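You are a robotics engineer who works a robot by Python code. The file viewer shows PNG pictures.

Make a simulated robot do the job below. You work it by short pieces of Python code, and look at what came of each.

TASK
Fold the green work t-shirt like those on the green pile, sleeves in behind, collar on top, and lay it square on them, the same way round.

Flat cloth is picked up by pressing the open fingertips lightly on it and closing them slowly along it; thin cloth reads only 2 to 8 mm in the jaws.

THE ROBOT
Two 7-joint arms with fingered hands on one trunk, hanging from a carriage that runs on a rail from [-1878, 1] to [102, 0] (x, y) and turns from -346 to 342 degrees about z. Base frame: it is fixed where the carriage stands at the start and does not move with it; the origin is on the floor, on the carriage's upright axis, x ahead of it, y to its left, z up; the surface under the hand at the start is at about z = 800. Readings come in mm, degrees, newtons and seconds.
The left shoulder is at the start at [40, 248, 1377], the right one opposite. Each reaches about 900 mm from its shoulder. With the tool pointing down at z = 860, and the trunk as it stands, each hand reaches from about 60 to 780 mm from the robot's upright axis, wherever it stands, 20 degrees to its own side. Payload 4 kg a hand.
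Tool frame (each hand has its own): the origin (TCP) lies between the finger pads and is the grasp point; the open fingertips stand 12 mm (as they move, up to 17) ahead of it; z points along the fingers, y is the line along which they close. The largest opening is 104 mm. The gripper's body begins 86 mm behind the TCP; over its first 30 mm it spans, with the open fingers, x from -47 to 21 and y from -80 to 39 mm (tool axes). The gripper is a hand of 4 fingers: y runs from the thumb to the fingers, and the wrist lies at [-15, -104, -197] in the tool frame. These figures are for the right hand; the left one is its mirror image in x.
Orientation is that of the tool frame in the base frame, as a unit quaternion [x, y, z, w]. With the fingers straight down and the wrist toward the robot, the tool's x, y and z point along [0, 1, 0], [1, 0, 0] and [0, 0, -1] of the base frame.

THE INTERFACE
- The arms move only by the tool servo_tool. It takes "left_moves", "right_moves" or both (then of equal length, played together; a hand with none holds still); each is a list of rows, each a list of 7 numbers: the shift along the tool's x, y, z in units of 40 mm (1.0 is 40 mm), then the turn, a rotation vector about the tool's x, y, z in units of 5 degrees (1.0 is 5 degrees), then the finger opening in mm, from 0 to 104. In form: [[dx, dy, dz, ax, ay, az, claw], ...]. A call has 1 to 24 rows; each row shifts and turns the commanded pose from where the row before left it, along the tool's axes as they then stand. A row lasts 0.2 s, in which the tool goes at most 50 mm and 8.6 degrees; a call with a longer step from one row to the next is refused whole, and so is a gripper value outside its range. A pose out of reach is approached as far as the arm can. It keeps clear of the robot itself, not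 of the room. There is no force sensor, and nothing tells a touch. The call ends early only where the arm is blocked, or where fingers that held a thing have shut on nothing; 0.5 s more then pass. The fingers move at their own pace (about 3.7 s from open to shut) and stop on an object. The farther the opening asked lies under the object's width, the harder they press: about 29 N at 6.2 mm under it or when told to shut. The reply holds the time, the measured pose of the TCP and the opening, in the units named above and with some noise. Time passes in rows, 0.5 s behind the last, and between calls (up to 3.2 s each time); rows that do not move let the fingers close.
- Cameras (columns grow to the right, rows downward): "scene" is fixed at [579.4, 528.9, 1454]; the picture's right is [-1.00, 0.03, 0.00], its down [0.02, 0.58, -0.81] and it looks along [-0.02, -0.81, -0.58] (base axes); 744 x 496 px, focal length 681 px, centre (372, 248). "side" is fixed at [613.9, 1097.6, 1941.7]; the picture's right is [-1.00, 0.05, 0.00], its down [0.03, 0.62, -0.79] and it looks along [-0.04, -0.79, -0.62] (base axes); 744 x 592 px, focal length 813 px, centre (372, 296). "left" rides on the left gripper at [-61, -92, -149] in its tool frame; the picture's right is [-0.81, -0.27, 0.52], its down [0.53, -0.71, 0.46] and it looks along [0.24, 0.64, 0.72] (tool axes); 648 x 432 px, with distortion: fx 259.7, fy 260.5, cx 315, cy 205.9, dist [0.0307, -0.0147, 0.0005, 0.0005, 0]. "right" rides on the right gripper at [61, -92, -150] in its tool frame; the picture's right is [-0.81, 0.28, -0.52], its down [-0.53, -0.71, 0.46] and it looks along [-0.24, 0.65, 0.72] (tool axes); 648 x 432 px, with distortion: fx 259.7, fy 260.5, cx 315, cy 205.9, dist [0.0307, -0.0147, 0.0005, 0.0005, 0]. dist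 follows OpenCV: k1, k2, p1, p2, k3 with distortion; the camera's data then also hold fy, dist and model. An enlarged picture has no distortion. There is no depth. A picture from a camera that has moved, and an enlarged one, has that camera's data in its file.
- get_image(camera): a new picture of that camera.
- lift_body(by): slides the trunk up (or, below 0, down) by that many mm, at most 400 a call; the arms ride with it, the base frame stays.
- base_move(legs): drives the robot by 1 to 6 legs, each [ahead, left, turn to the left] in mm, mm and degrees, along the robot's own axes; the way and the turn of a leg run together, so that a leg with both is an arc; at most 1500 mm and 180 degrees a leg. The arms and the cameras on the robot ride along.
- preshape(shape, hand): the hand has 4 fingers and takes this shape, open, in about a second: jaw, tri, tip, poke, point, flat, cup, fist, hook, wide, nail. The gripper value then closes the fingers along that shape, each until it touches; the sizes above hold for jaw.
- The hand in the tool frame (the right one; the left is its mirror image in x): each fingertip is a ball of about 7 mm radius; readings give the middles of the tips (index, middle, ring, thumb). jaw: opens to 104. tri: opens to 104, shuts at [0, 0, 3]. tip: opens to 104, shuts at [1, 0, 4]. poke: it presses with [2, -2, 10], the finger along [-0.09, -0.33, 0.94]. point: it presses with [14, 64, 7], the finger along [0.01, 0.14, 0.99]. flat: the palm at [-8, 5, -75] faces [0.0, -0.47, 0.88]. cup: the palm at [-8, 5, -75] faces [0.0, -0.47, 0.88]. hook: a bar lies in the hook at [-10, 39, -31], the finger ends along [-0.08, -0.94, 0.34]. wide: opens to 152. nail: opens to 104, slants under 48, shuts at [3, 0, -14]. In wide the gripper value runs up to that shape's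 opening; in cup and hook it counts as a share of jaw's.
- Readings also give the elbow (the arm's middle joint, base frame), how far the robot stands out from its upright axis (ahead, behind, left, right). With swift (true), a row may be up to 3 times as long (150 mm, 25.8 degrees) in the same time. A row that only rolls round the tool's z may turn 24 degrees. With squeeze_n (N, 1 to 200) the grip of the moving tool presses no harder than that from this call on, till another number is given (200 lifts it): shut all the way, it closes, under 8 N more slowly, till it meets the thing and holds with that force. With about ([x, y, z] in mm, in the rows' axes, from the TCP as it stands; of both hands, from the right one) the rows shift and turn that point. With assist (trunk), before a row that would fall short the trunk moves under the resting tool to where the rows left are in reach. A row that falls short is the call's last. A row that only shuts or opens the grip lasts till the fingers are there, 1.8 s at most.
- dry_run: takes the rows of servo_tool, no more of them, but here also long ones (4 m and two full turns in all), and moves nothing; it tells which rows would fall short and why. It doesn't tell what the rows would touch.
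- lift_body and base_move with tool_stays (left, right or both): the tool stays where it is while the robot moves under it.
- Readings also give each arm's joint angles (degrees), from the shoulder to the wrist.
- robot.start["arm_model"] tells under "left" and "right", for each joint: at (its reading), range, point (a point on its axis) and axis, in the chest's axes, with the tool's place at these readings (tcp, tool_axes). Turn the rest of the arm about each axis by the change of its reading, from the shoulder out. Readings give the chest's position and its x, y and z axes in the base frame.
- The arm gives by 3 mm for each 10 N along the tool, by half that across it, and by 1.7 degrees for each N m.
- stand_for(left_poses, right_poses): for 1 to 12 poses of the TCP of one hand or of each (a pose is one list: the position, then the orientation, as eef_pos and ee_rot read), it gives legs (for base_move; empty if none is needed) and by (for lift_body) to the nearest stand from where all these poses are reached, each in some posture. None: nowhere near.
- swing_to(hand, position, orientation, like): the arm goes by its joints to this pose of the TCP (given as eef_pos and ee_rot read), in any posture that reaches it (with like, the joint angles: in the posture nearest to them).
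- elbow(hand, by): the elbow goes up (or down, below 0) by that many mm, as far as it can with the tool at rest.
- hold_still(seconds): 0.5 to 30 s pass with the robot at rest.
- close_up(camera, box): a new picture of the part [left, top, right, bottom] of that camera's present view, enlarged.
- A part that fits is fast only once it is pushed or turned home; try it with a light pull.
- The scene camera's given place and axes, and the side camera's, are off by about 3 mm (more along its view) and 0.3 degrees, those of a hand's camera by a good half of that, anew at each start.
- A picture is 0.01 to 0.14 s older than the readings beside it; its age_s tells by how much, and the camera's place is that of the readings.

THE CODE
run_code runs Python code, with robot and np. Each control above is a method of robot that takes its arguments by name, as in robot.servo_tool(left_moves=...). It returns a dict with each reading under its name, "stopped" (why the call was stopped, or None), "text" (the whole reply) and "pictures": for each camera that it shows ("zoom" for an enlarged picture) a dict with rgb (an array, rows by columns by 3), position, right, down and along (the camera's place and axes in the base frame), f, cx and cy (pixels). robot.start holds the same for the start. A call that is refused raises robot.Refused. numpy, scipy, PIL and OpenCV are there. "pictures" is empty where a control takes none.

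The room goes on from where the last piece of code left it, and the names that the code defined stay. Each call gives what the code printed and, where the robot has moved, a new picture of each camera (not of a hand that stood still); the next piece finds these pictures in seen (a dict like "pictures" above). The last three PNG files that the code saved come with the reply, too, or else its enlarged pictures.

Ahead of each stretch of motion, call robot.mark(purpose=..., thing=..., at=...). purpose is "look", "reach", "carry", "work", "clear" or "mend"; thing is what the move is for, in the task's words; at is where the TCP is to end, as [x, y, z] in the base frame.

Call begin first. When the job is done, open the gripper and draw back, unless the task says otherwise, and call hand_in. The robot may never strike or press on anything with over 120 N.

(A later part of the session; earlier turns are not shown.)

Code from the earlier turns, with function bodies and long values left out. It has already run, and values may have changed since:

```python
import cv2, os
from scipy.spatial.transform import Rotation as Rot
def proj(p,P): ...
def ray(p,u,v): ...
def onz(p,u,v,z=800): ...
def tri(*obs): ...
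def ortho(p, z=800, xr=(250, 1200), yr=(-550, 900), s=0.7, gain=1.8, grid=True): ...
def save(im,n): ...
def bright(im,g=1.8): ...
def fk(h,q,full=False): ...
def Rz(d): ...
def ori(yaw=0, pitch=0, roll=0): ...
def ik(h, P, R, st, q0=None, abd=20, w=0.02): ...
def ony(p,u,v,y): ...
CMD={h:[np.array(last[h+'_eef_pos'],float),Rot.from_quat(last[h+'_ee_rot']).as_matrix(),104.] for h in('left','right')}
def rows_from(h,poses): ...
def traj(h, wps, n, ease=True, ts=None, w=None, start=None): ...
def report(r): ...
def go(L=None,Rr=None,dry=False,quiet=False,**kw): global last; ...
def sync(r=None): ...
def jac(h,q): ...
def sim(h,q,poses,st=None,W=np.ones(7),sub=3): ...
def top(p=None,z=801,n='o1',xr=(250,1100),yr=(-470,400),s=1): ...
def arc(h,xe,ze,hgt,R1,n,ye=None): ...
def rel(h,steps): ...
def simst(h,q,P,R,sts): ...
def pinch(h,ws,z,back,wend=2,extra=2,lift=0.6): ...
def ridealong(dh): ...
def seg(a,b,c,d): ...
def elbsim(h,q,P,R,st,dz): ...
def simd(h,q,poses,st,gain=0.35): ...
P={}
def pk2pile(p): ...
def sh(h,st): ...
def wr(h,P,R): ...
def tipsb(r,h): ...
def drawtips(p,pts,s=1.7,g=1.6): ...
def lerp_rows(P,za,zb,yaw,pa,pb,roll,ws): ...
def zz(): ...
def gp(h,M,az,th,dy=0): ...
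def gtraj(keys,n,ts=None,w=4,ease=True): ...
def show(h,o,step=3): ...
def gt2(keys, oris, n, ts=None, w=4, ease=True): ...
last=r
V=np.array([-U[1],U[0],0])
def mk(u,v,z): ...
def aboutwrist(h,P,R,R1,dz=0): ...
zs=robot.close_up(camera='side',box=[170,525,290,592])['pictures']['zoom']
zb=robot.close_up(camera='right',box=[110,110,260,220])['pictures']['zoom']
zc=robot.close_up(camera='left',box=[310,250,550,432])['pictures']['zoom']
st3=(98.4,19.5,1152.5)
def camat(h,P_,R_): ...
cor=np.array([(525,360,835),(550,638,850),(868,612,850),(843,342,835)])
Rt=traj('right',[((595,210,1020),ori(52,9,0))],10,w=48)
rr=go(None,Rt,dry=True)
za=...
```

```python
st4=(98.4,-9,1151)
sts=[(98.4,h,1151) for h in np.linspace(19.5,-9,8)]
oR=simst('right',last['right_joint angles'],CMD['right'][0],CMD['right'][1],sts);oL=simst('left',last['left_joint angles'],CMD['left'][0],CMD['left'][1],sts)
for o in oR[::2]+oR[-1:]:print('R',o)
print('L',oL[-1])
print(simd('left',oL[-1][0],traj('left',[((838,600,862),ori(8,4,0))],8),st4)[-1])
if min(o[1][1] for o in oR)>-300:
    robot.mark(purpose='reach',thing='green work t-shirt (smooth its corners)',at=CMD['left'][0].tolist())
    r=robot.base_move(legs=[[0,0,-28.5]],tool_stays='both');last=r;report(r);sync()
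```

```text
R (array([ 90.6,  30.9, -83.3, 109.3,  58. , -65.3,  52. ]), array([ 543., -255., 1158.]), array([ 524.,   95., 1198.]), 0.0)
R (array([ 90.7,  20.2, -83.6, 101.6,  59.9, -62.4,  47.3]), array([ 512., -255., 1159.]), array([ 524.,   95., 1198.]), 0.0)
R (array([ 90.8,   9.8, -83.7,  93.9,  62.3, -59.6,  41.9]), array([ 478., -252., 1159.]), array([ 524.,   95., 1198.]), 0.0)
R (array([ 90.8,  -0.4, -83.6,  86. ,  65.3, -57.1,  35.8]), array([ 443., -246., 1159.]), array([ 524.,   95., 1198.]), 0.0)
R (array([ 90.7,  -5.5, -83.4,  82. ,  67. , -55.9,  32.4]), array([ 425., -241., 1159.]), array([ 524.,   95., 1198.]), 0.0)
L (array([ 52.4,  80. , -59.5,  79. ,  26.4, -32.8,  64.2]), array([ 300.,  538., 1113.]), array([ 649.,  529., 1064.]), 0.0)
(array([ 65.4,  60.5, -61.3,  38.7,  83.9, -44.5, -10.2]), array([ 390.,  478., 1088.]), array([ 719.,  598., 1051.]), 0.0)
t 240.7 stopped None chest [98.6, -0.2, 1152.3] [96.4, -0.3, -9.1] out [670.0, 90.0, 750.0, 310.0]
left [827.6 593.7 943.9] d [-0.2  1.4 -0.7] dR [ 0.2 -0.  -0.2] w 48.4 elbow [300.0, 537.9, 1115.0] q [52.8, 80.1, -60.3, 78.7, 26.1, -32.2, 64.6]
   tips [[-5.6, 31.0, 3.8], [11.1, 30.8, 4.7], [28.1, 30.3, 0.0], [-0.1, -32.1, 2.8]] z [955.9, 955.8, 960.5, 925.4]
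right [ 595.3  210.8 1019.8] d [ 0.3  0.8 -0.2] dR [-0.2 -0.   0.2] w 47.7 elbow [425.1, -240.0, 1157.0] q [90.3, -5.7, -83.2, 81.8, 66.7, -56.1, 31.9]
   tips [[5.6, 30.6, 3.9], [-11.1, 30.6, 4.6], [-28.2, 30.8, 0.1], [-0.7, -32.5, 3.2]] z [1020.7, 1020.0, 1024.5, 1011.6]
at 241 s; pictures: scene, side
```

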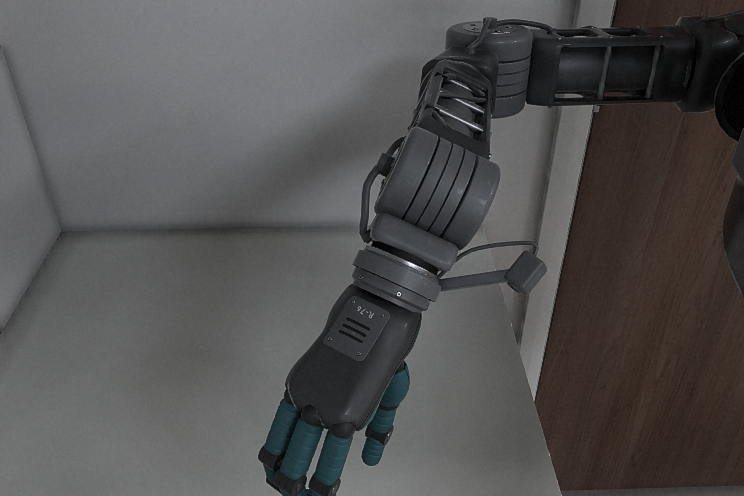

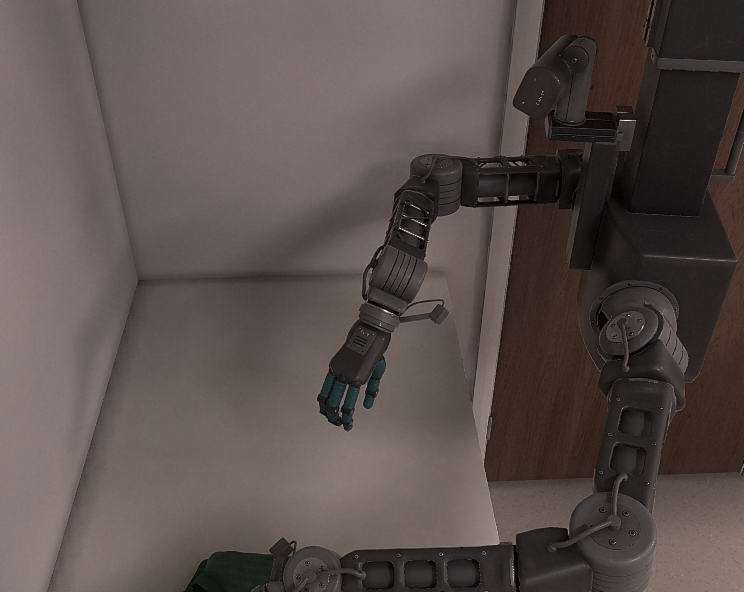

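```python
CMD['left'][2]=48;CMD['right'][2]=48
Ra=ori(2,4,-5);Pa=np.array([818,586,862.])
Lt=traj('left',[(Pa+[0,0,32],ori(4,7,-4)),(Pa,Ra)],10,w=22)
Lt+=[(Pa+[(w-22)/2,0,-0.5],Ra,w) for w in (26,30,34,38,40)]
Rb=ori(-8,3,0);Pb=np.array([795,371,860.])
Lt2=traj('left',[(Lt[-1][0]+[3,-3,28],Ra),((812,480,915),ori(-3,3,-2)),(Pb+[0,0,48],Rb)],9,w=np.array([40,40,36,31,26,21,20,20,20]),start=Lt[-1])
Lt+=Lt2
rr=go(Lt,None,dry=True)
if 'every row' in rr['text']:
    robot.mark(purpose='work',thing='green work t-shirt (smooth the far left corner)',at=Pa.tolist())
    r=go(Lt,None)
    za=robot.close_up(camera='right',box=[200,60,370,240])['pictures']['zoom'];save(bright(za['rgb'],2.0),'a')
    P['left']=robot.get_image(camera='left')['pictures']['left']
    TL=tipsb(r,'left');tl=TL.copy();tl[:,2]=868;print(TL.round(0))
    save(drawtips(P['left'],tl,1.7,2.0),'b')
```

```text
left_moves max step 41.7 5.5
every row is in reach
left fingertips at the last pose, as now bent (base frame): [[825.0, 360.0, 906.0], [827.0, 377.0, 906.0], [830.0, 394.0, 910.0], [764.0, 375.0, 904.0]]
t 245.9 stopped None chest [98.6, -0.3, 1152.5] [96.4, -0.3, -9.1] out [680.0, 90.0, 610.0, 310.0]
left [795.5 370.1 908.5] d [ 0.5 -0.9  0.5] dR [-0.  -0.2  0.1] w 17.8 elbow [347.8, 512.2, 1104.9] q [64.0, 70.6, -65.0, 86.6, 69.0, -51.3, 19.8]
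   tips [[-6.4, 16.3, 4.5], [10.4, 16.4, 3.0], [28.0, 18.3, 0.1], [-0.2, -16.5, 3.2]] z [904.9, 906.4, 909.4, 904.4]
right [ 595.3  210.8 1019.8] d [0. 0. 0.] dR [0. 0. 0.] w 47.7 elbow [425.0, -240.1, 1158.1] q [90.3, -5.7, -83.2, 81.8, 66.7, -56.1, 31.9]
   tips [[5.6, 30.6, 3.9], [-11.1, 30.6, 4.6], [-28.2, 30.8, 0.1], [-0.7, -32.5, 3.2]] z [1020.7, 1020.0, 1024.5, 1011.6]
[[811. 361. 905.]
 [813. 378. 906.]
 [817. 395. 909.]
 [779. 372. 904.]]
at 246 s; pictures: scene, left, side, a.png, b.png
```

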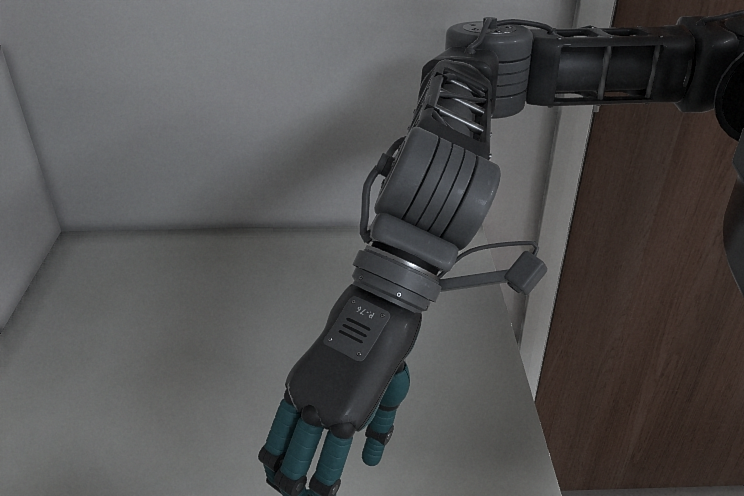

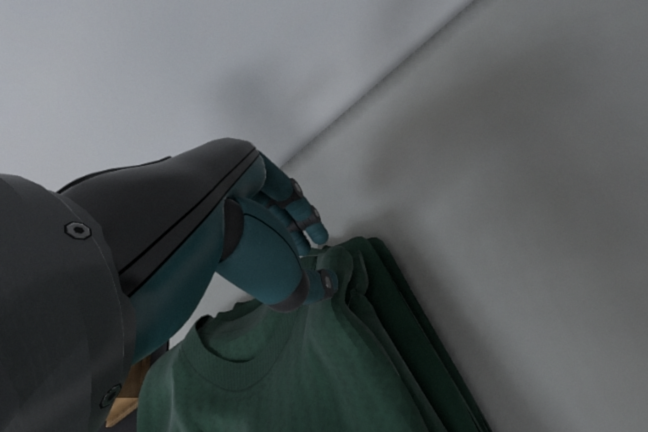

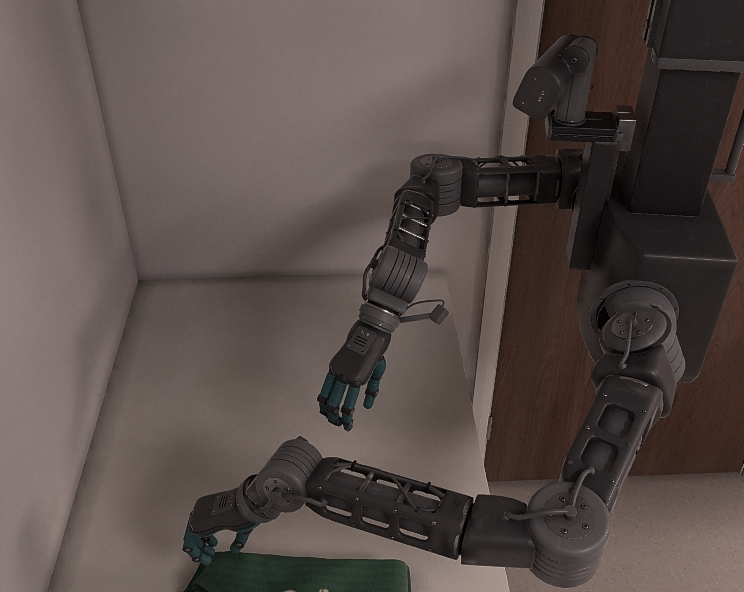

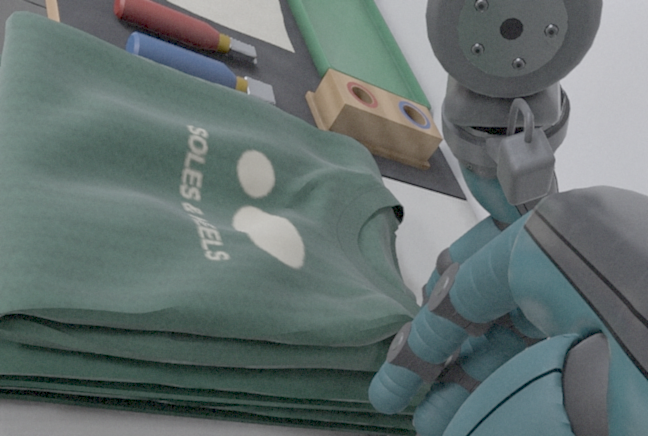

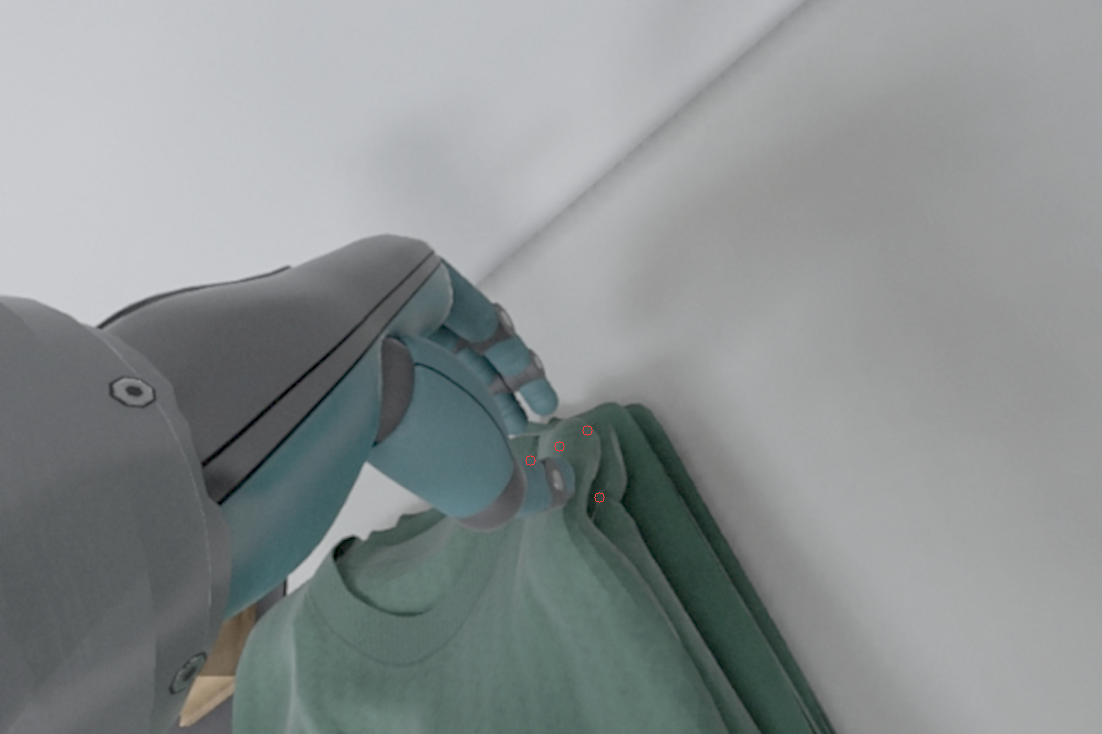

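```python
Rb=ori(-24,3,0);Pb=np.array([792,380,860.]);yb=Rz(-24)@[1,0,0]
Lt=traj('left',[(Pb+[0,0,22],Rb),(Pb,Rb)],6,w=20)
Lt+=[(Pb+yb*(w-20)/2+[0,0,-1],Rb,w) for w in (24,28,33,38,42,46,47)]
Rc=ori(-5,3,0);Pc=np.array([610,422,860.])
Lt+=traj('left',[(Lt[-1][0]+[1,0,28],Rb),((720,402,912),ori(-14,3,0)),(Pc+[0,0,42],Rc)],10,w=np.array([47,50,55,60,66,71,77,82,86,86]),start=Lt[-1])
rr=go(Lt,None,dry=True)
if 'every row' in rr['text']:
    robot.mark(purpose='work',thing='green work t-shirt (smooth the far right corner)',at=Pb.tolist())
    r=go(Lt,None)
    za=robot.close_up(camera='right',box=[100,40,370,260])['pictures']['zoom'];save(bright(za['rgb'],2.0),'a')
    P['left']=robot.get_image(camera='left')['pictures']['left'];L6=P['left']
    TL=tipsb(r,'left');tl=TL.copy();tl[:,2]=860;print(TL.round(0))
    save(drawtips(P['left'],tl,1.7,2.0),'b')
    zs=robot.close_up(camera='side',box=[170,490,430,592])['pictures']['zoom'];save(bright(zs['rgb'],2.2),'c')
```

```text
left_moves max step 36.4 4.7
every row is in reach
left fingertips at the last pose, as now bent (base frame): [[627.0, 414.0, 899.0], [628.0, 431.0, 899.0], [630.0, 448.0, 903.0], [592.0, 423.0, 898.0]]
t 251.4 stopped None chest [98.5, -0.3, 1151.9] [96.4, -0.3, -9.1] out [510.0, 90.0, 630.0, 310.0]
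left [609.6 422.  902.4] d [-0.4  0.   0.4] dR [-0.  -0.2  0.1] w 85.3 elbow [177.9, 562.0, 1194.1] q [57.8, 106.6, -73.0, 121.4, 68.4, -37.0, 33.5]
   tips [[-5.9, 50.3, 3.8], [11.3, 50.9, 4.9], [28.1, 51.6, 0.0], [-0.2, -50.3, 2.1]] z [901.5, 900.4, 905.3, 897.5]
right [ 595.2  210.8 1019.7] d [-0.1  0.  -0.1] dR [0. 0. 0.] w 47.7 elbow [425.1, -240.1, 1157.1] q [90.3, -5.7, -83.1, 81.7, 66.7, -56.2, 31.9]
   tips [[5.6, 30.6, 3.9], [-11.1, 30.6, 4.6], [-28.2, 30.8, 0.1], [-0.7, -32.5, 3.2]] z [1020.6, 1019.9, 1024.4, 1011.5]
[[659. 412. 901.]
 [661. 429. 900.]
 [663. 446. 905.]
 [560. 426. 897.]]
at 251 s; pictures: scene, left, side, a.png, b.png, c.png
```

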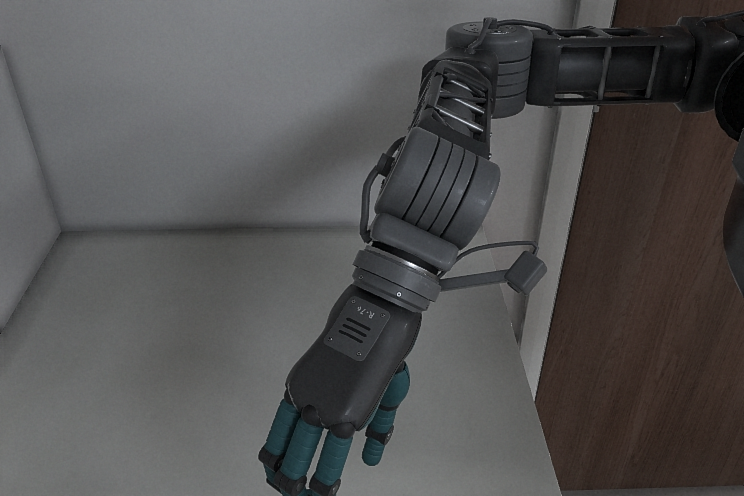

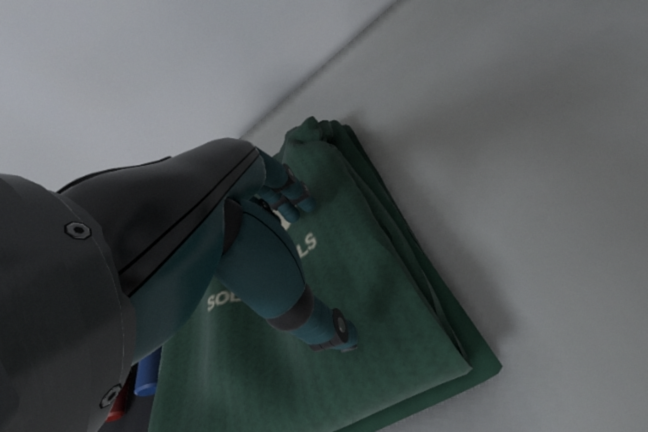

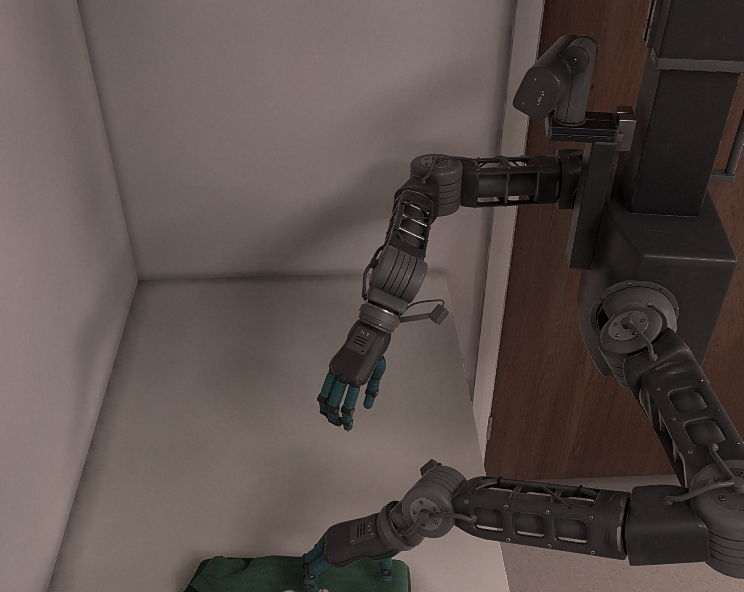

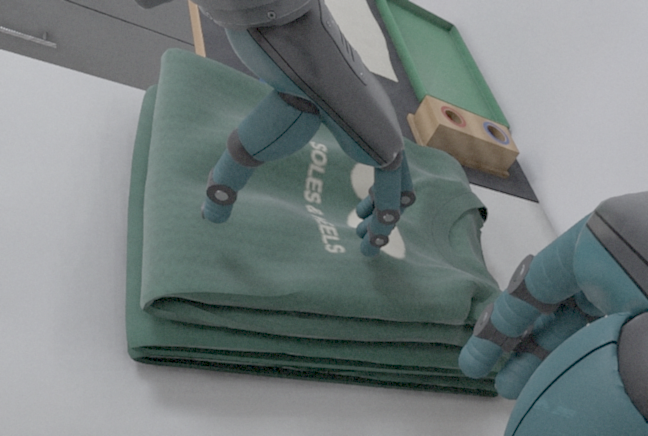

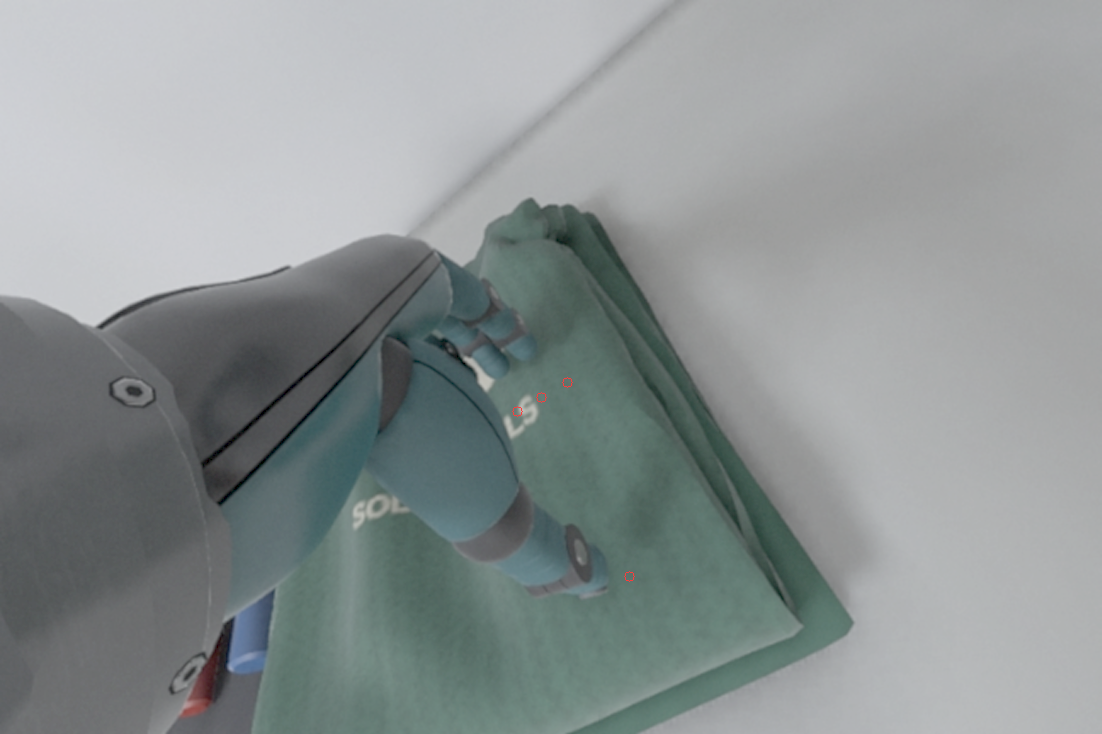

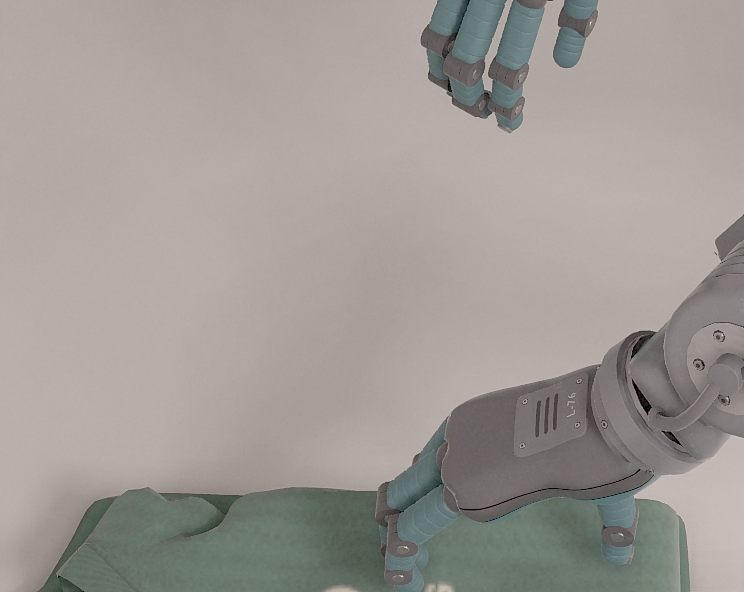

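```python
print('shirt NR',tri((L6,802/1.7,627/1.7),(za,143,308)))
print('pile NR',tri((L6,853/1.7,625/1.7),(za,130,352)))
for z in (850,860,870): print(z,'shirt NL',onz(za,165,50,z).round(0),'left edge by left cam',onz(L6,262/1.7,690/1.7,z).round(0),onz(L6,275/1.7,600/1.7,z).round(0),'by right cam',onz(za,210,60,z).round(0))
print('text S',tri((L6,358/1.7,516/1.7),(za,318,146)),'text end',tri((L6,530/1.7,408/1.7),(za,335,250)))
print(L6['position'])
save(np.hstack([ortho(L6,850,(480,920),(300,700),1.5,2),ortho(za,850,(480,920),(300,700),1.5,2.0)]),'b')
```

```text
shirt NR (array([525.49166663, 381.82510841, 848.20068701]), [np.float64(2.4), np.float64(2.4)])
pile NR (array([521.79645442, 367.73652693, 820.01184563]), [np.float64(2.2), np.float64(2.2)])
850 shirt NL [558. 666. 850.] left edge by left cam [614. 666. 850.] [664. 662. 850.] by right cam [596. 674. 850.]
860 shirt NL [556. 649. 860.] left edge by left cam [609. 651. 860.] [656. 647. 860.] by right cam [592. 657. 860.]
870 shirt NL [553. 632. 870.] left edge by left cam [603. 635. 870.] [648. 632. 870.] by right cam [588. 640. 870.]
text S (array([680.87323571, 583.86758565, 851.23653051]), [np.float64(1.3), np.float64(1.3)]) text end (array([658.73051159, 437.04379281, 863.56120867]), [np.float64(1.2), np.float64(1.2)])
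[ 504.1  370.  1046.1]
at 251 s; pictures: b.png
```

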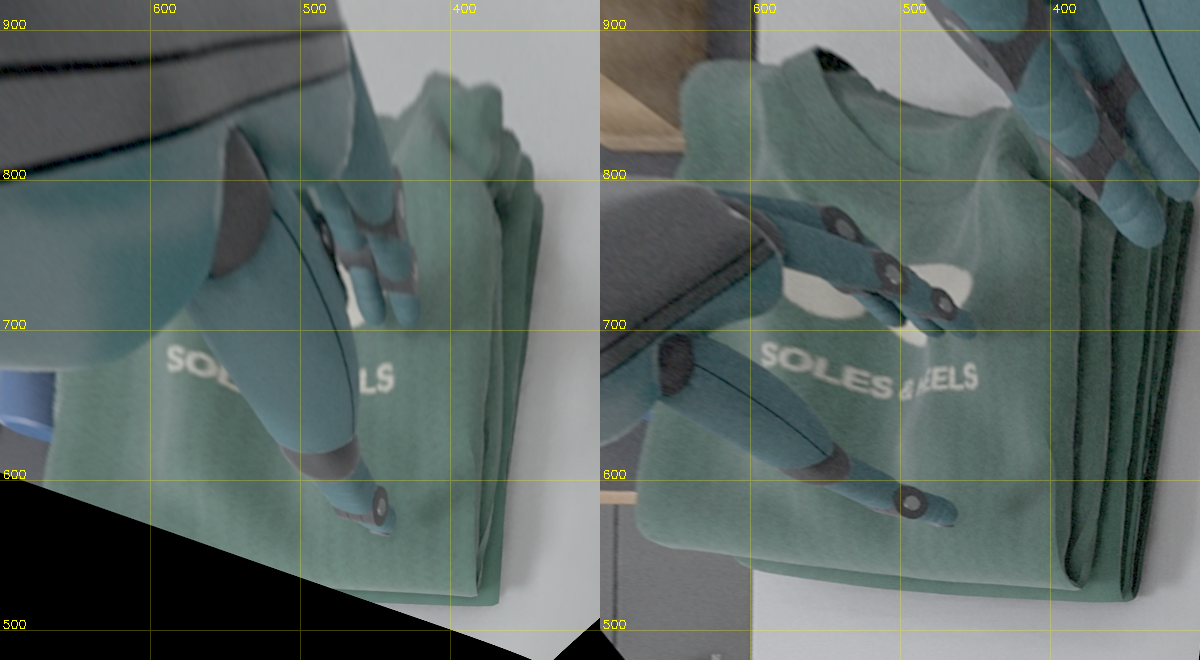

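```python
Rc=ori(-5,1.5,0);Pc=np.array([606,418,856.])
Lt=traj('left',[(Pc,Rc)],5,w=86)
Lt+=traj('left',[(Pc-V*19,Rc)],7,w=86,start=Lt[-1])
robot.mark(purpose='work',thing='green work t-shirt (square it on the pile)',at=Lt[-1][0].tolist())
r=go(Lt,None)
zb=robot.close_up(camera='right',box=[100,40,370,260])['pictures']['zoom'];save(np.vstack([bright(za['rgb'],2.0),bright(zb['rgb'],2.0)]),'a')
P['left']=robot.get_image(camera='left')['pictures']['left'];L7=P['left']
save(np.hstack([ortho(L7,850,(480,920),(300,700),1.5,2),ortho(zb,850,(480,920),(300,700),1.5,2.0)]),'b')
```

```text
t 254.3 stopped None chest [99.0, 1.0, 1151.9] [96.4, -0.3, -9.1] out [510.0, 90.0, 640.0, 310.0]
left [606.3 402.8 860.7] d [1.9 3.7 4.7] dR [ 0.3 -0.7  0.3] w 86.2 elbow [196.9, 563.1, 1182.1] q [55.2, 102.7, -76.3, 122.1, 57.4, -35.9, 43.3]
   tips [[-5.9, 50.3, 3.8], [11.3, 50.9, 4.9], [28.1, 51.6, 0.0], [-0.2, -50.3, 2.1]] z [858.8, 857.8, 862.8, 856.7]
right [ 596.   212.  1020.2] d [0.7 1.2 0.4] dR [ 0.1 -0.   0. ] w 47.7 elbow [425.1, -240.1, 1157.1] q [90.3, -5.7, -83.2, 81.8, 66.7, -56.2, 31.9]
   tips [[5.6, 30.6, 3.9], [-11.1, 30.6, 4.6], [-28.2, 30.8, 0.1], [-0.7, -32.5, 3.2]] z [1021.1, 1020.5, 1025.0, 1012.0]
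at 256 s; pictures: scene, left, side, a.png, b.png
```

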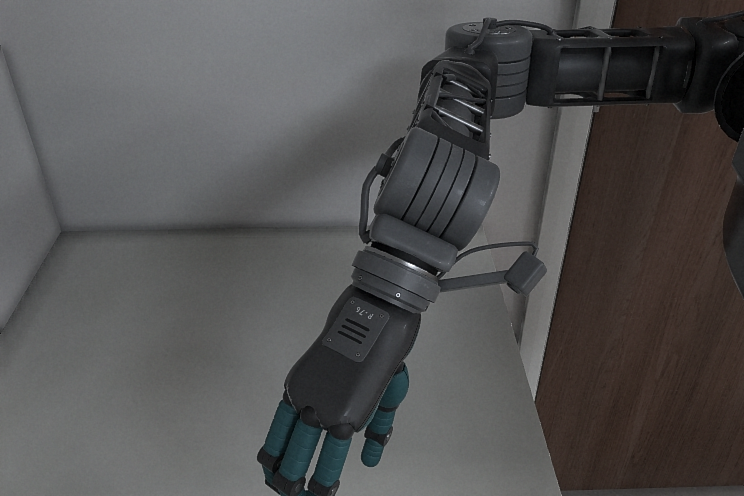

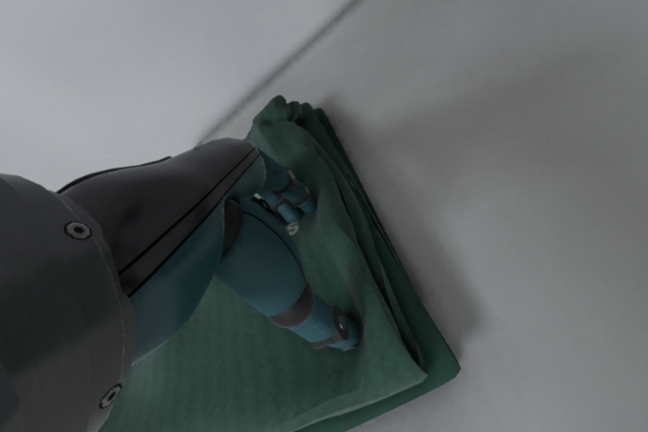

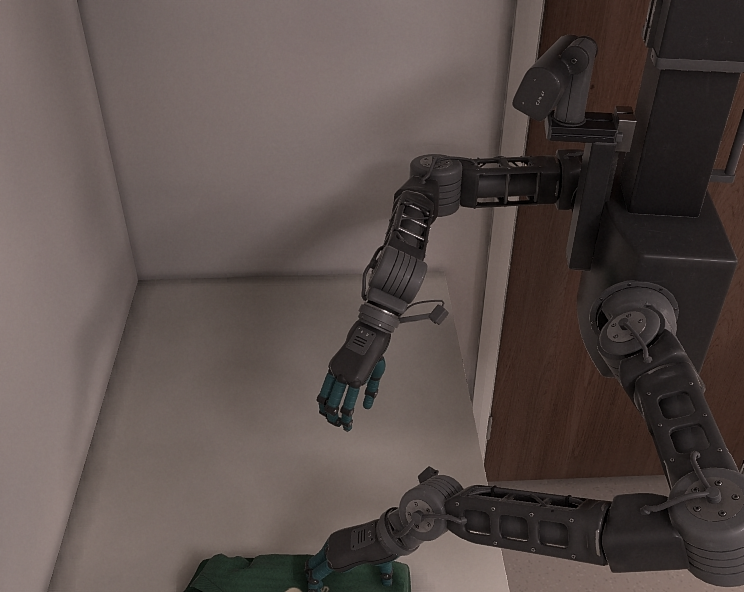

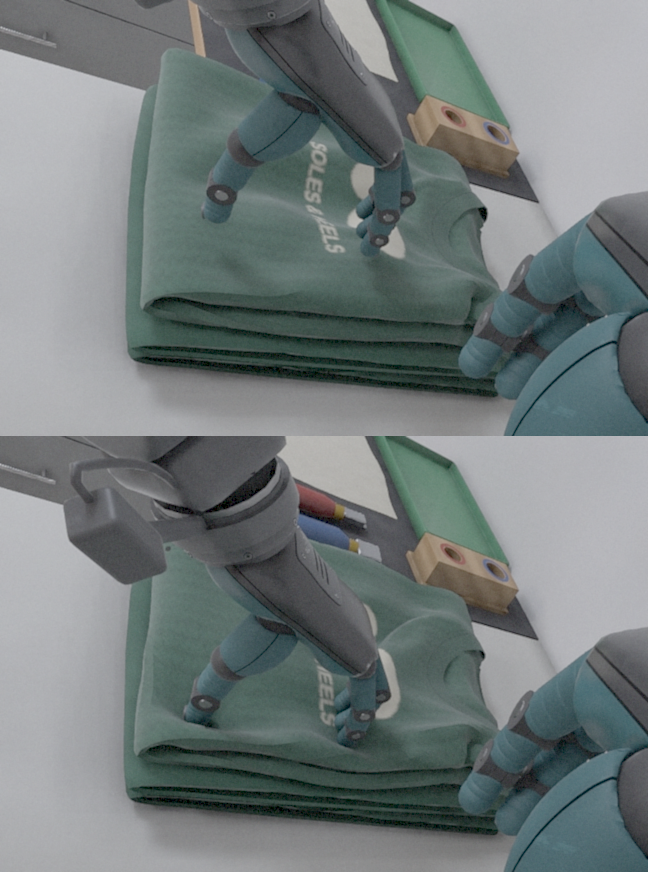

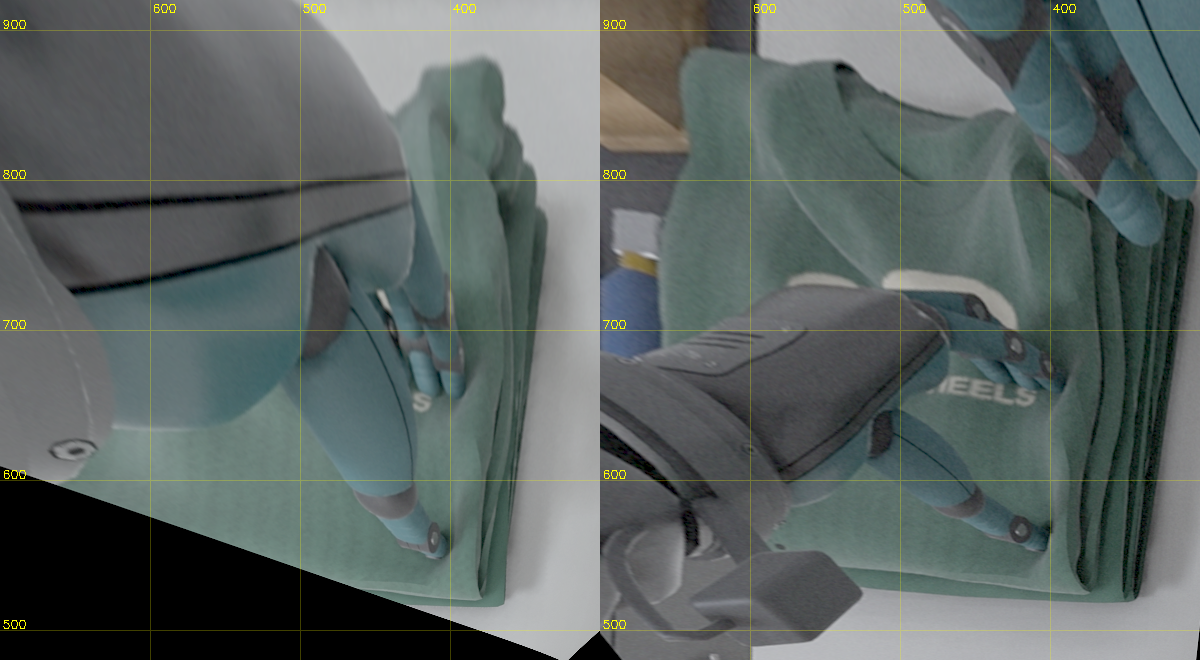

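```python
st4=(98.4,-9.1,1152)
for P_,R_ in [((540,620,1030),ori(0,10,0)),((560,650,1030),ori(5,10,0)),((520,620,1030),ori(10,10,0)),((560,660,1020),ori(-10,5,0)),((600,680,1040),ori(0,5,0))]:
    p=camat('left',P_,R_);print(P_,p['position'].round(0),proj(p,cor).round(0).tolist())
    print('   ',simd('left',last['left_joint angles'],traj('left',[(P_,R_)],10),st4)[-1])
print(CMD['left'][0])
```

```text
(540, 620, 1030) [ 423.  559. 1161.] [[690.0, 226.0], [389.0, 328.0], [339.0, 172.0], [475.0, 97.0]]
    (array([ 68.9, 127.3, -73.4, 105.4, 114.8, -40.5, -17.5]), array([  64.,  536., 1223.]), array([ 403.,  635., 1206.]), 0.0)
(560, 650, 1030) [ 449.  579. 1161.] [[260015.0, 247.0], [422.0, 336.0], [366.0, 162.0], [528.0, 85.0]]
    (array([ 66.7, 123.3, -71.8,  99.5, 111.3, -40.1, -12.6]), array([  87.,  544., 1222.]), array([ 422.,  653., 1206.]), 0.0)
(520, 620, 1030) [ 415.  540. 1161.] [[720.0, 249.0], [386.0, 308.0], [362.0, 151.0], [520.0, 83.0]]
    (array([ 65. , 132.9, -72.6, 112.3, 105. , -35.4,   0.1]), array([  43.,  521., 1245.]), array([ 382.,  611., 1206.]), 0.0)
(560, 660, 1020) [ 446.  618. 1160.] [[680.0, 161.0], [420.0, 311.0], [324.0, 164.0], [447.0, 76.0]]
    (array([ 68.8, 116.5, -71.6,  87.4, 122.6, -53.8, -36.3]), array([ 119.,  555., 1204.]), array([ 443.,  696., 1207.]), 0.0)
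(600, 680, 1040) [ 495.  619. 1180.] [[260015.0, 231.0], [465.0, 350.0], [368.0, 161.0], [529.0, 75.0]]
    (array([ 65. , 110.5, -64.1,  81.7, 112.6, -53.8, -21.9]), array([ 154.,  560., 1201.]), array([ 479.,  695., 1227.]), 0.0)
[604.44316834 399.06388965 856.        ]
at 256 s; pictures: none, as the robot has not moved
```

```python
P0=CMD['left'][0]
Lt=traj('left',[(P0+[0,0,40],Rc),(P0+[-20,60,110],ori(-4,3,0)),((520,645,1040),ori(2,6,0))],13,w=86)
rr=go(Lt,None,dry=True)
if 'every row' in rr['text']:
    robot.mark(purpose='clear',thing='green work t-shirt',at=[520,645,1040])
    r=go(Lt,None)
    zb=robot.close_up(camera='right',box=[100,40,370,260])['pictures']['zoom'];save(bright(cv2.resize(zb['rgb'],None,fx=1.6,fy=1.6,interpolation=cv2.INTER_CUBIC),2.0),'a')
    zl=robot.close_up(camera='left',box=[300,60,648,360])['pictures']['zoom'];save(bright(cv2.resize(zl['rgb'],None,fx=1.6,fy=1.6,interpolation=cv2.INTER_CUBIC),2.0),'c')
    P['left']=robot.get_image(camera='left')['pictures']['left'];L8=P['left']
    def outl(im,s=1.5,xr=(480,920),yr=(300,700)):
        pts=np.array([[(yr[1]-y)*s,(xr[1]-x)*s] for x,y in[(523,362),(550,638),(868,612),(842,342)]],np.int32);cv2.polylines(im,[pts],True,(255,0,0),1);return im
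    save(np.hstack([outl(ortho(L8,855,(480,920),(300,700),1.5,2)),outl(ortho(zb,855,(480,920),(300,700),1.5,2.0))]),'b')
```

```text
left_moves max step 36.6 1.1
every row is in reach
left fingertips at the last pose, as now bent (base frame): [[570.0, 640.0, 1040.0], [570.0, 657.0, 1041.0], [570.0, 673.0, 1045.0], [470.0, 643.0, 1032.0]]
t 257.3 stopped stopped in row 4 (left hand): the held thing left the tool; the commanded pose is now the measured one chest [98.1, -0.1, 1151.9] [96.4, -0.3, -9.1] out [510.0, 90.0, 630.0, 310.0]
left [598.9 413.7 927.1] d [  78.9 -231.3 -112.9] dR [-0.1  3.8 -6.9] w 85.2 elbow [168.0, 561.0, 1202.0] q [57.8, 108.7, -69.1, 124.1, 72.4, -40.8, 32.3]
   tips [[-5.9, 50.3, 3.8], [11.3, 50.9, 4.9], [28.9, 49.5, -0.3], [-0.2, -50.3, 2.1]] z [925.2, 924.1, 929.2, 923.1]
right [ 594.8  211.  1019.8] d [-0.5  0.2  0. ] dR [0. 0. 0.] w 47.7 elbow [425.1, -240.1, 1157.1] q [90.3, -5.7, -83.1, 81.8, 66.7, -56.2, 31.9]
   tips [[5.6, 30.6, 3.9], [-11.1, 30.6, 4.6], [-28.2, 30.8, 0.1], [-0.7, -32.5, 3.2]] z [1020.7, 1020.0, 1024.5, 1011.6]
at 257 s; pictures: scene, left, side, a.png, c.png, b.png
```

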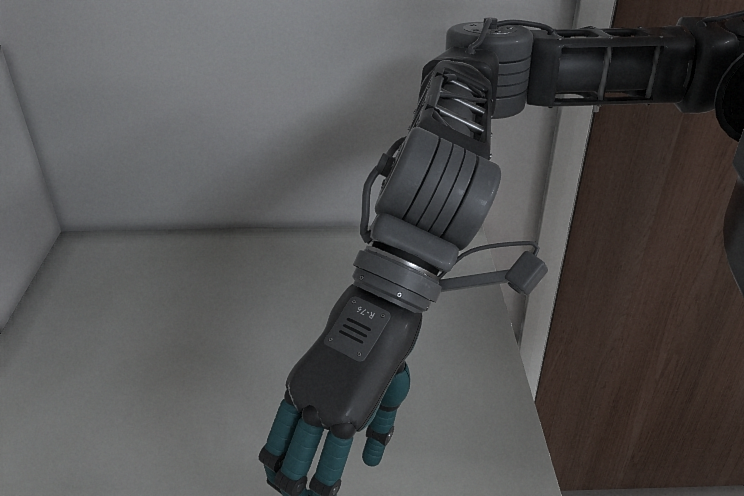

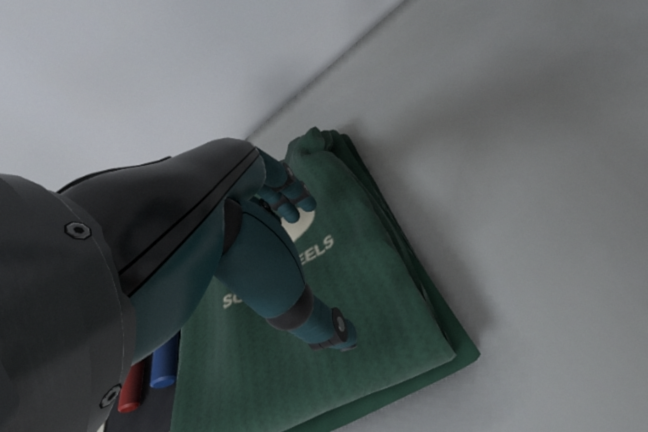

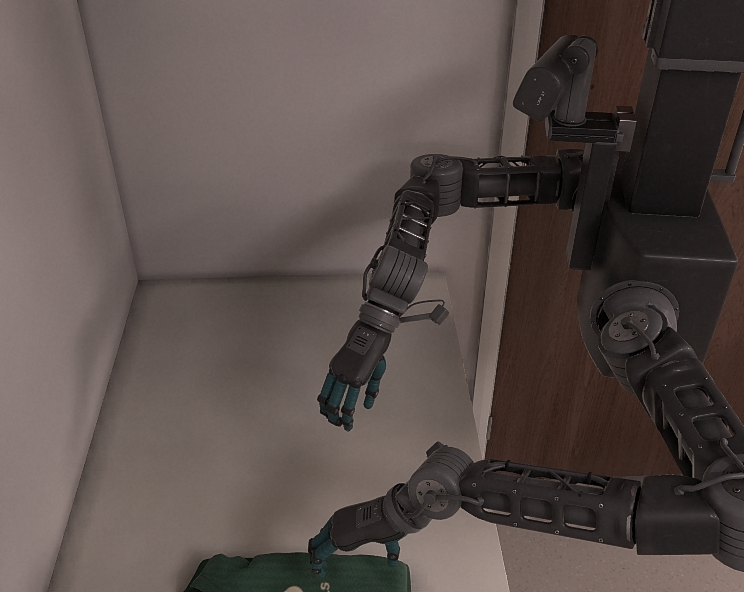

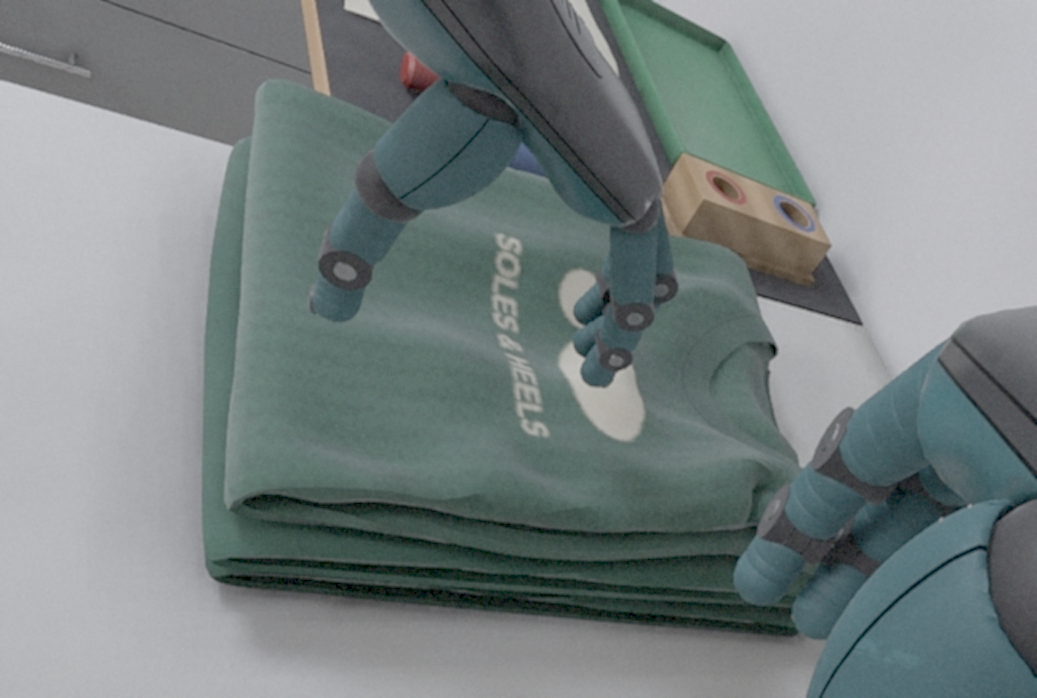

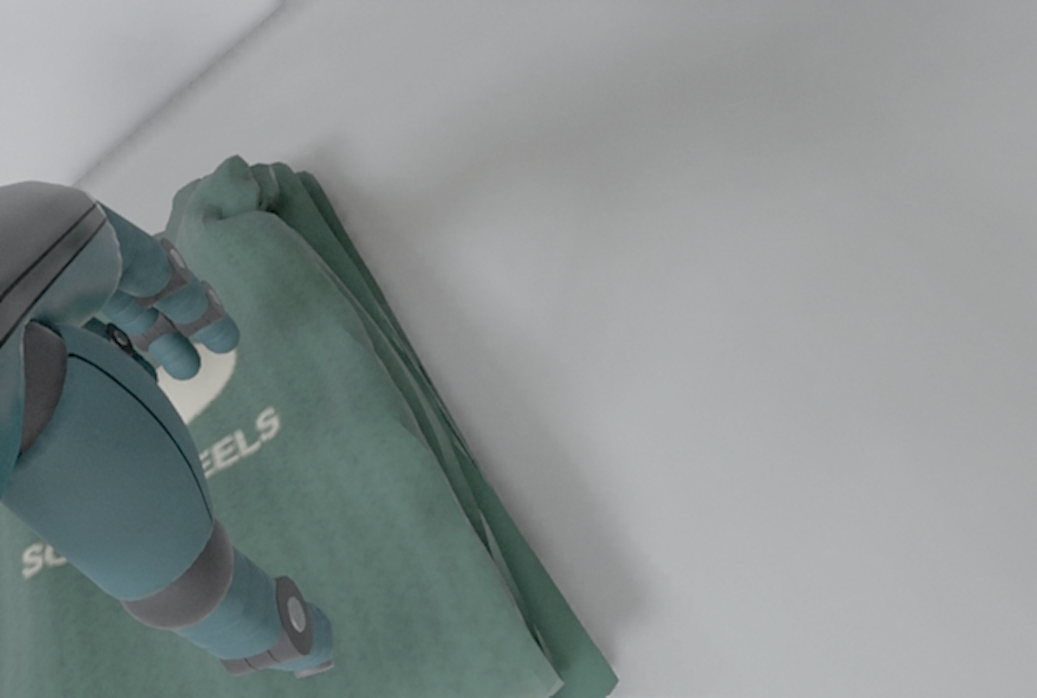

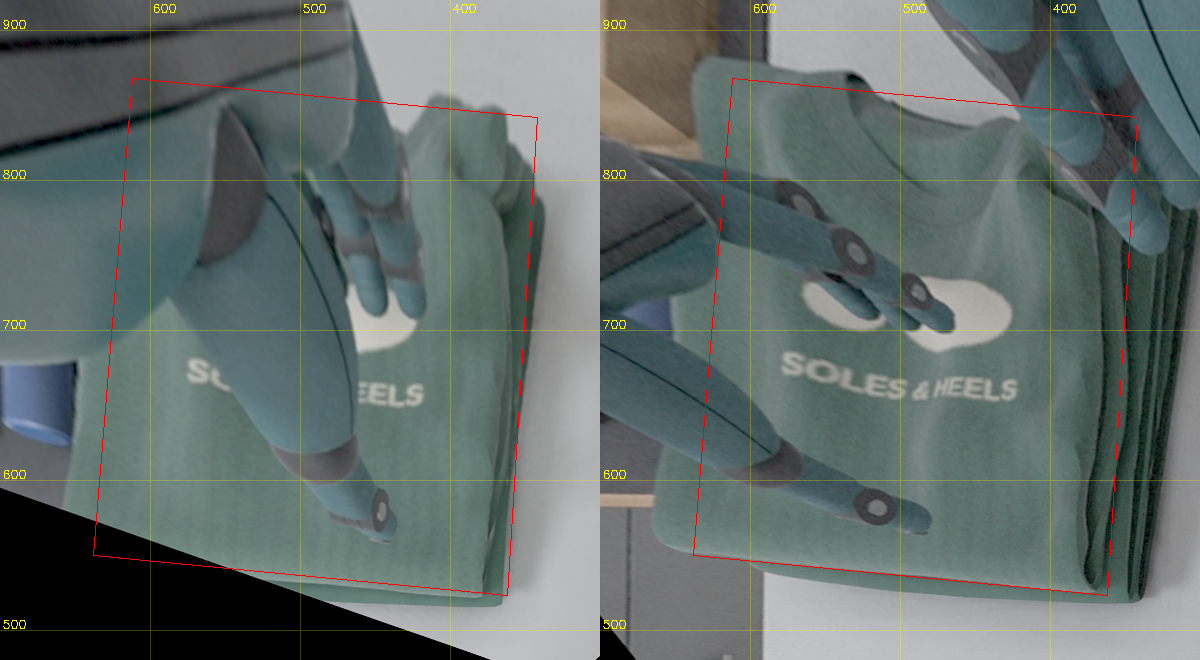

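```python
sync()
Lt=traj('left',[((520,645,1040),ori(2,6,0))],11,w=86)
rr=go(Lt,None,dry=True)
if 'every row' in rr['text']:
    robot.mark(purpose='clear',thing='green work t-shirt',at=[520,645,1040])
    r=go(Lt,None)
    zb=robot.close_up(camera='right',box=[100,40,370,260])['pictures']['zoom'];save(bright(cv2.resize(zb['rgb'],None,fx=1.6,fy=1.6,interpolation=cv2.INTER_CUBIC),2.0),'a')
    zl=robot.close_up(camera='left',box=[300,60,648,360])['pictures']['zoom'];save(bright(cv2.resize(zl['rgb'],None,fx=1.6,fy=1.6,interpolation=cv2.INTER_CUBIC),2.0),'c')
    P['left']=robot.get_image(camera='left')['pictures']['left'];L8=P['left']
    save(np.hstack([outl(ortho(L8,855,(480,920),(300,700),1.5,2)),outl(ortho(zb,855,(480,920),(300,700),1.5,2.0))]),'b');print(L8['position'])
```

```text
left_moves max step 32.8 1.0
every row is in reach
left fingertips at the last pose, as now bent (base frame): [[570.0, 640.0, 1042.0], [570.0, 657.0, 1042.0], [569.0, 674.0, 1046.0], [470.0, 643.0, 1032.0]]
t 259.9 stopped None chest [98.5, -0.3, 1151.5] [96.4, -0.3, -9.1] out [510.0, 190.0, 750.0, 310.0]
left [ 520.2  644.7 1040.9] d [ 0.2 -0.3  0.9] dR [0.1 0.  0.1] w 86.7 elbow [62.9, 536.9, 1216.0] q [71.3, 127.0, -71.9, 101.5, 112.8, -49.0, -16.7]
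   tips [[-5.9, 50.3, 3.8], [11.3, 50.9, 4.9], [28.9, 49.5, -0.3], [-0.2, -50.3, 2.1]] z [1042.4, 1041.4, 1046.4, 1033.6]
right [ 595.3  210.9 1019.8] d [ 0.5 -0.1  0. ] dR [0. 0. 0.] w 47.7 elbow [425.1, -240.1, 1157.1] q [90.3, -5.7, -83.1, 81.7, 66.7, -56.2, 31.9]
   tips [[5.6, 30.6, 3.9], [-11.1, 30.6, 4.6], [-28.2, 30.8, 0.1], [-0.7, -32.5, 3.2]] z [1020.7, 1020.0, 1024.5, 1011.6]
[ 415.1  580.1 1179.5]
at 260 s; pictures: scene, left, side, a.png, c.png, b.png
```

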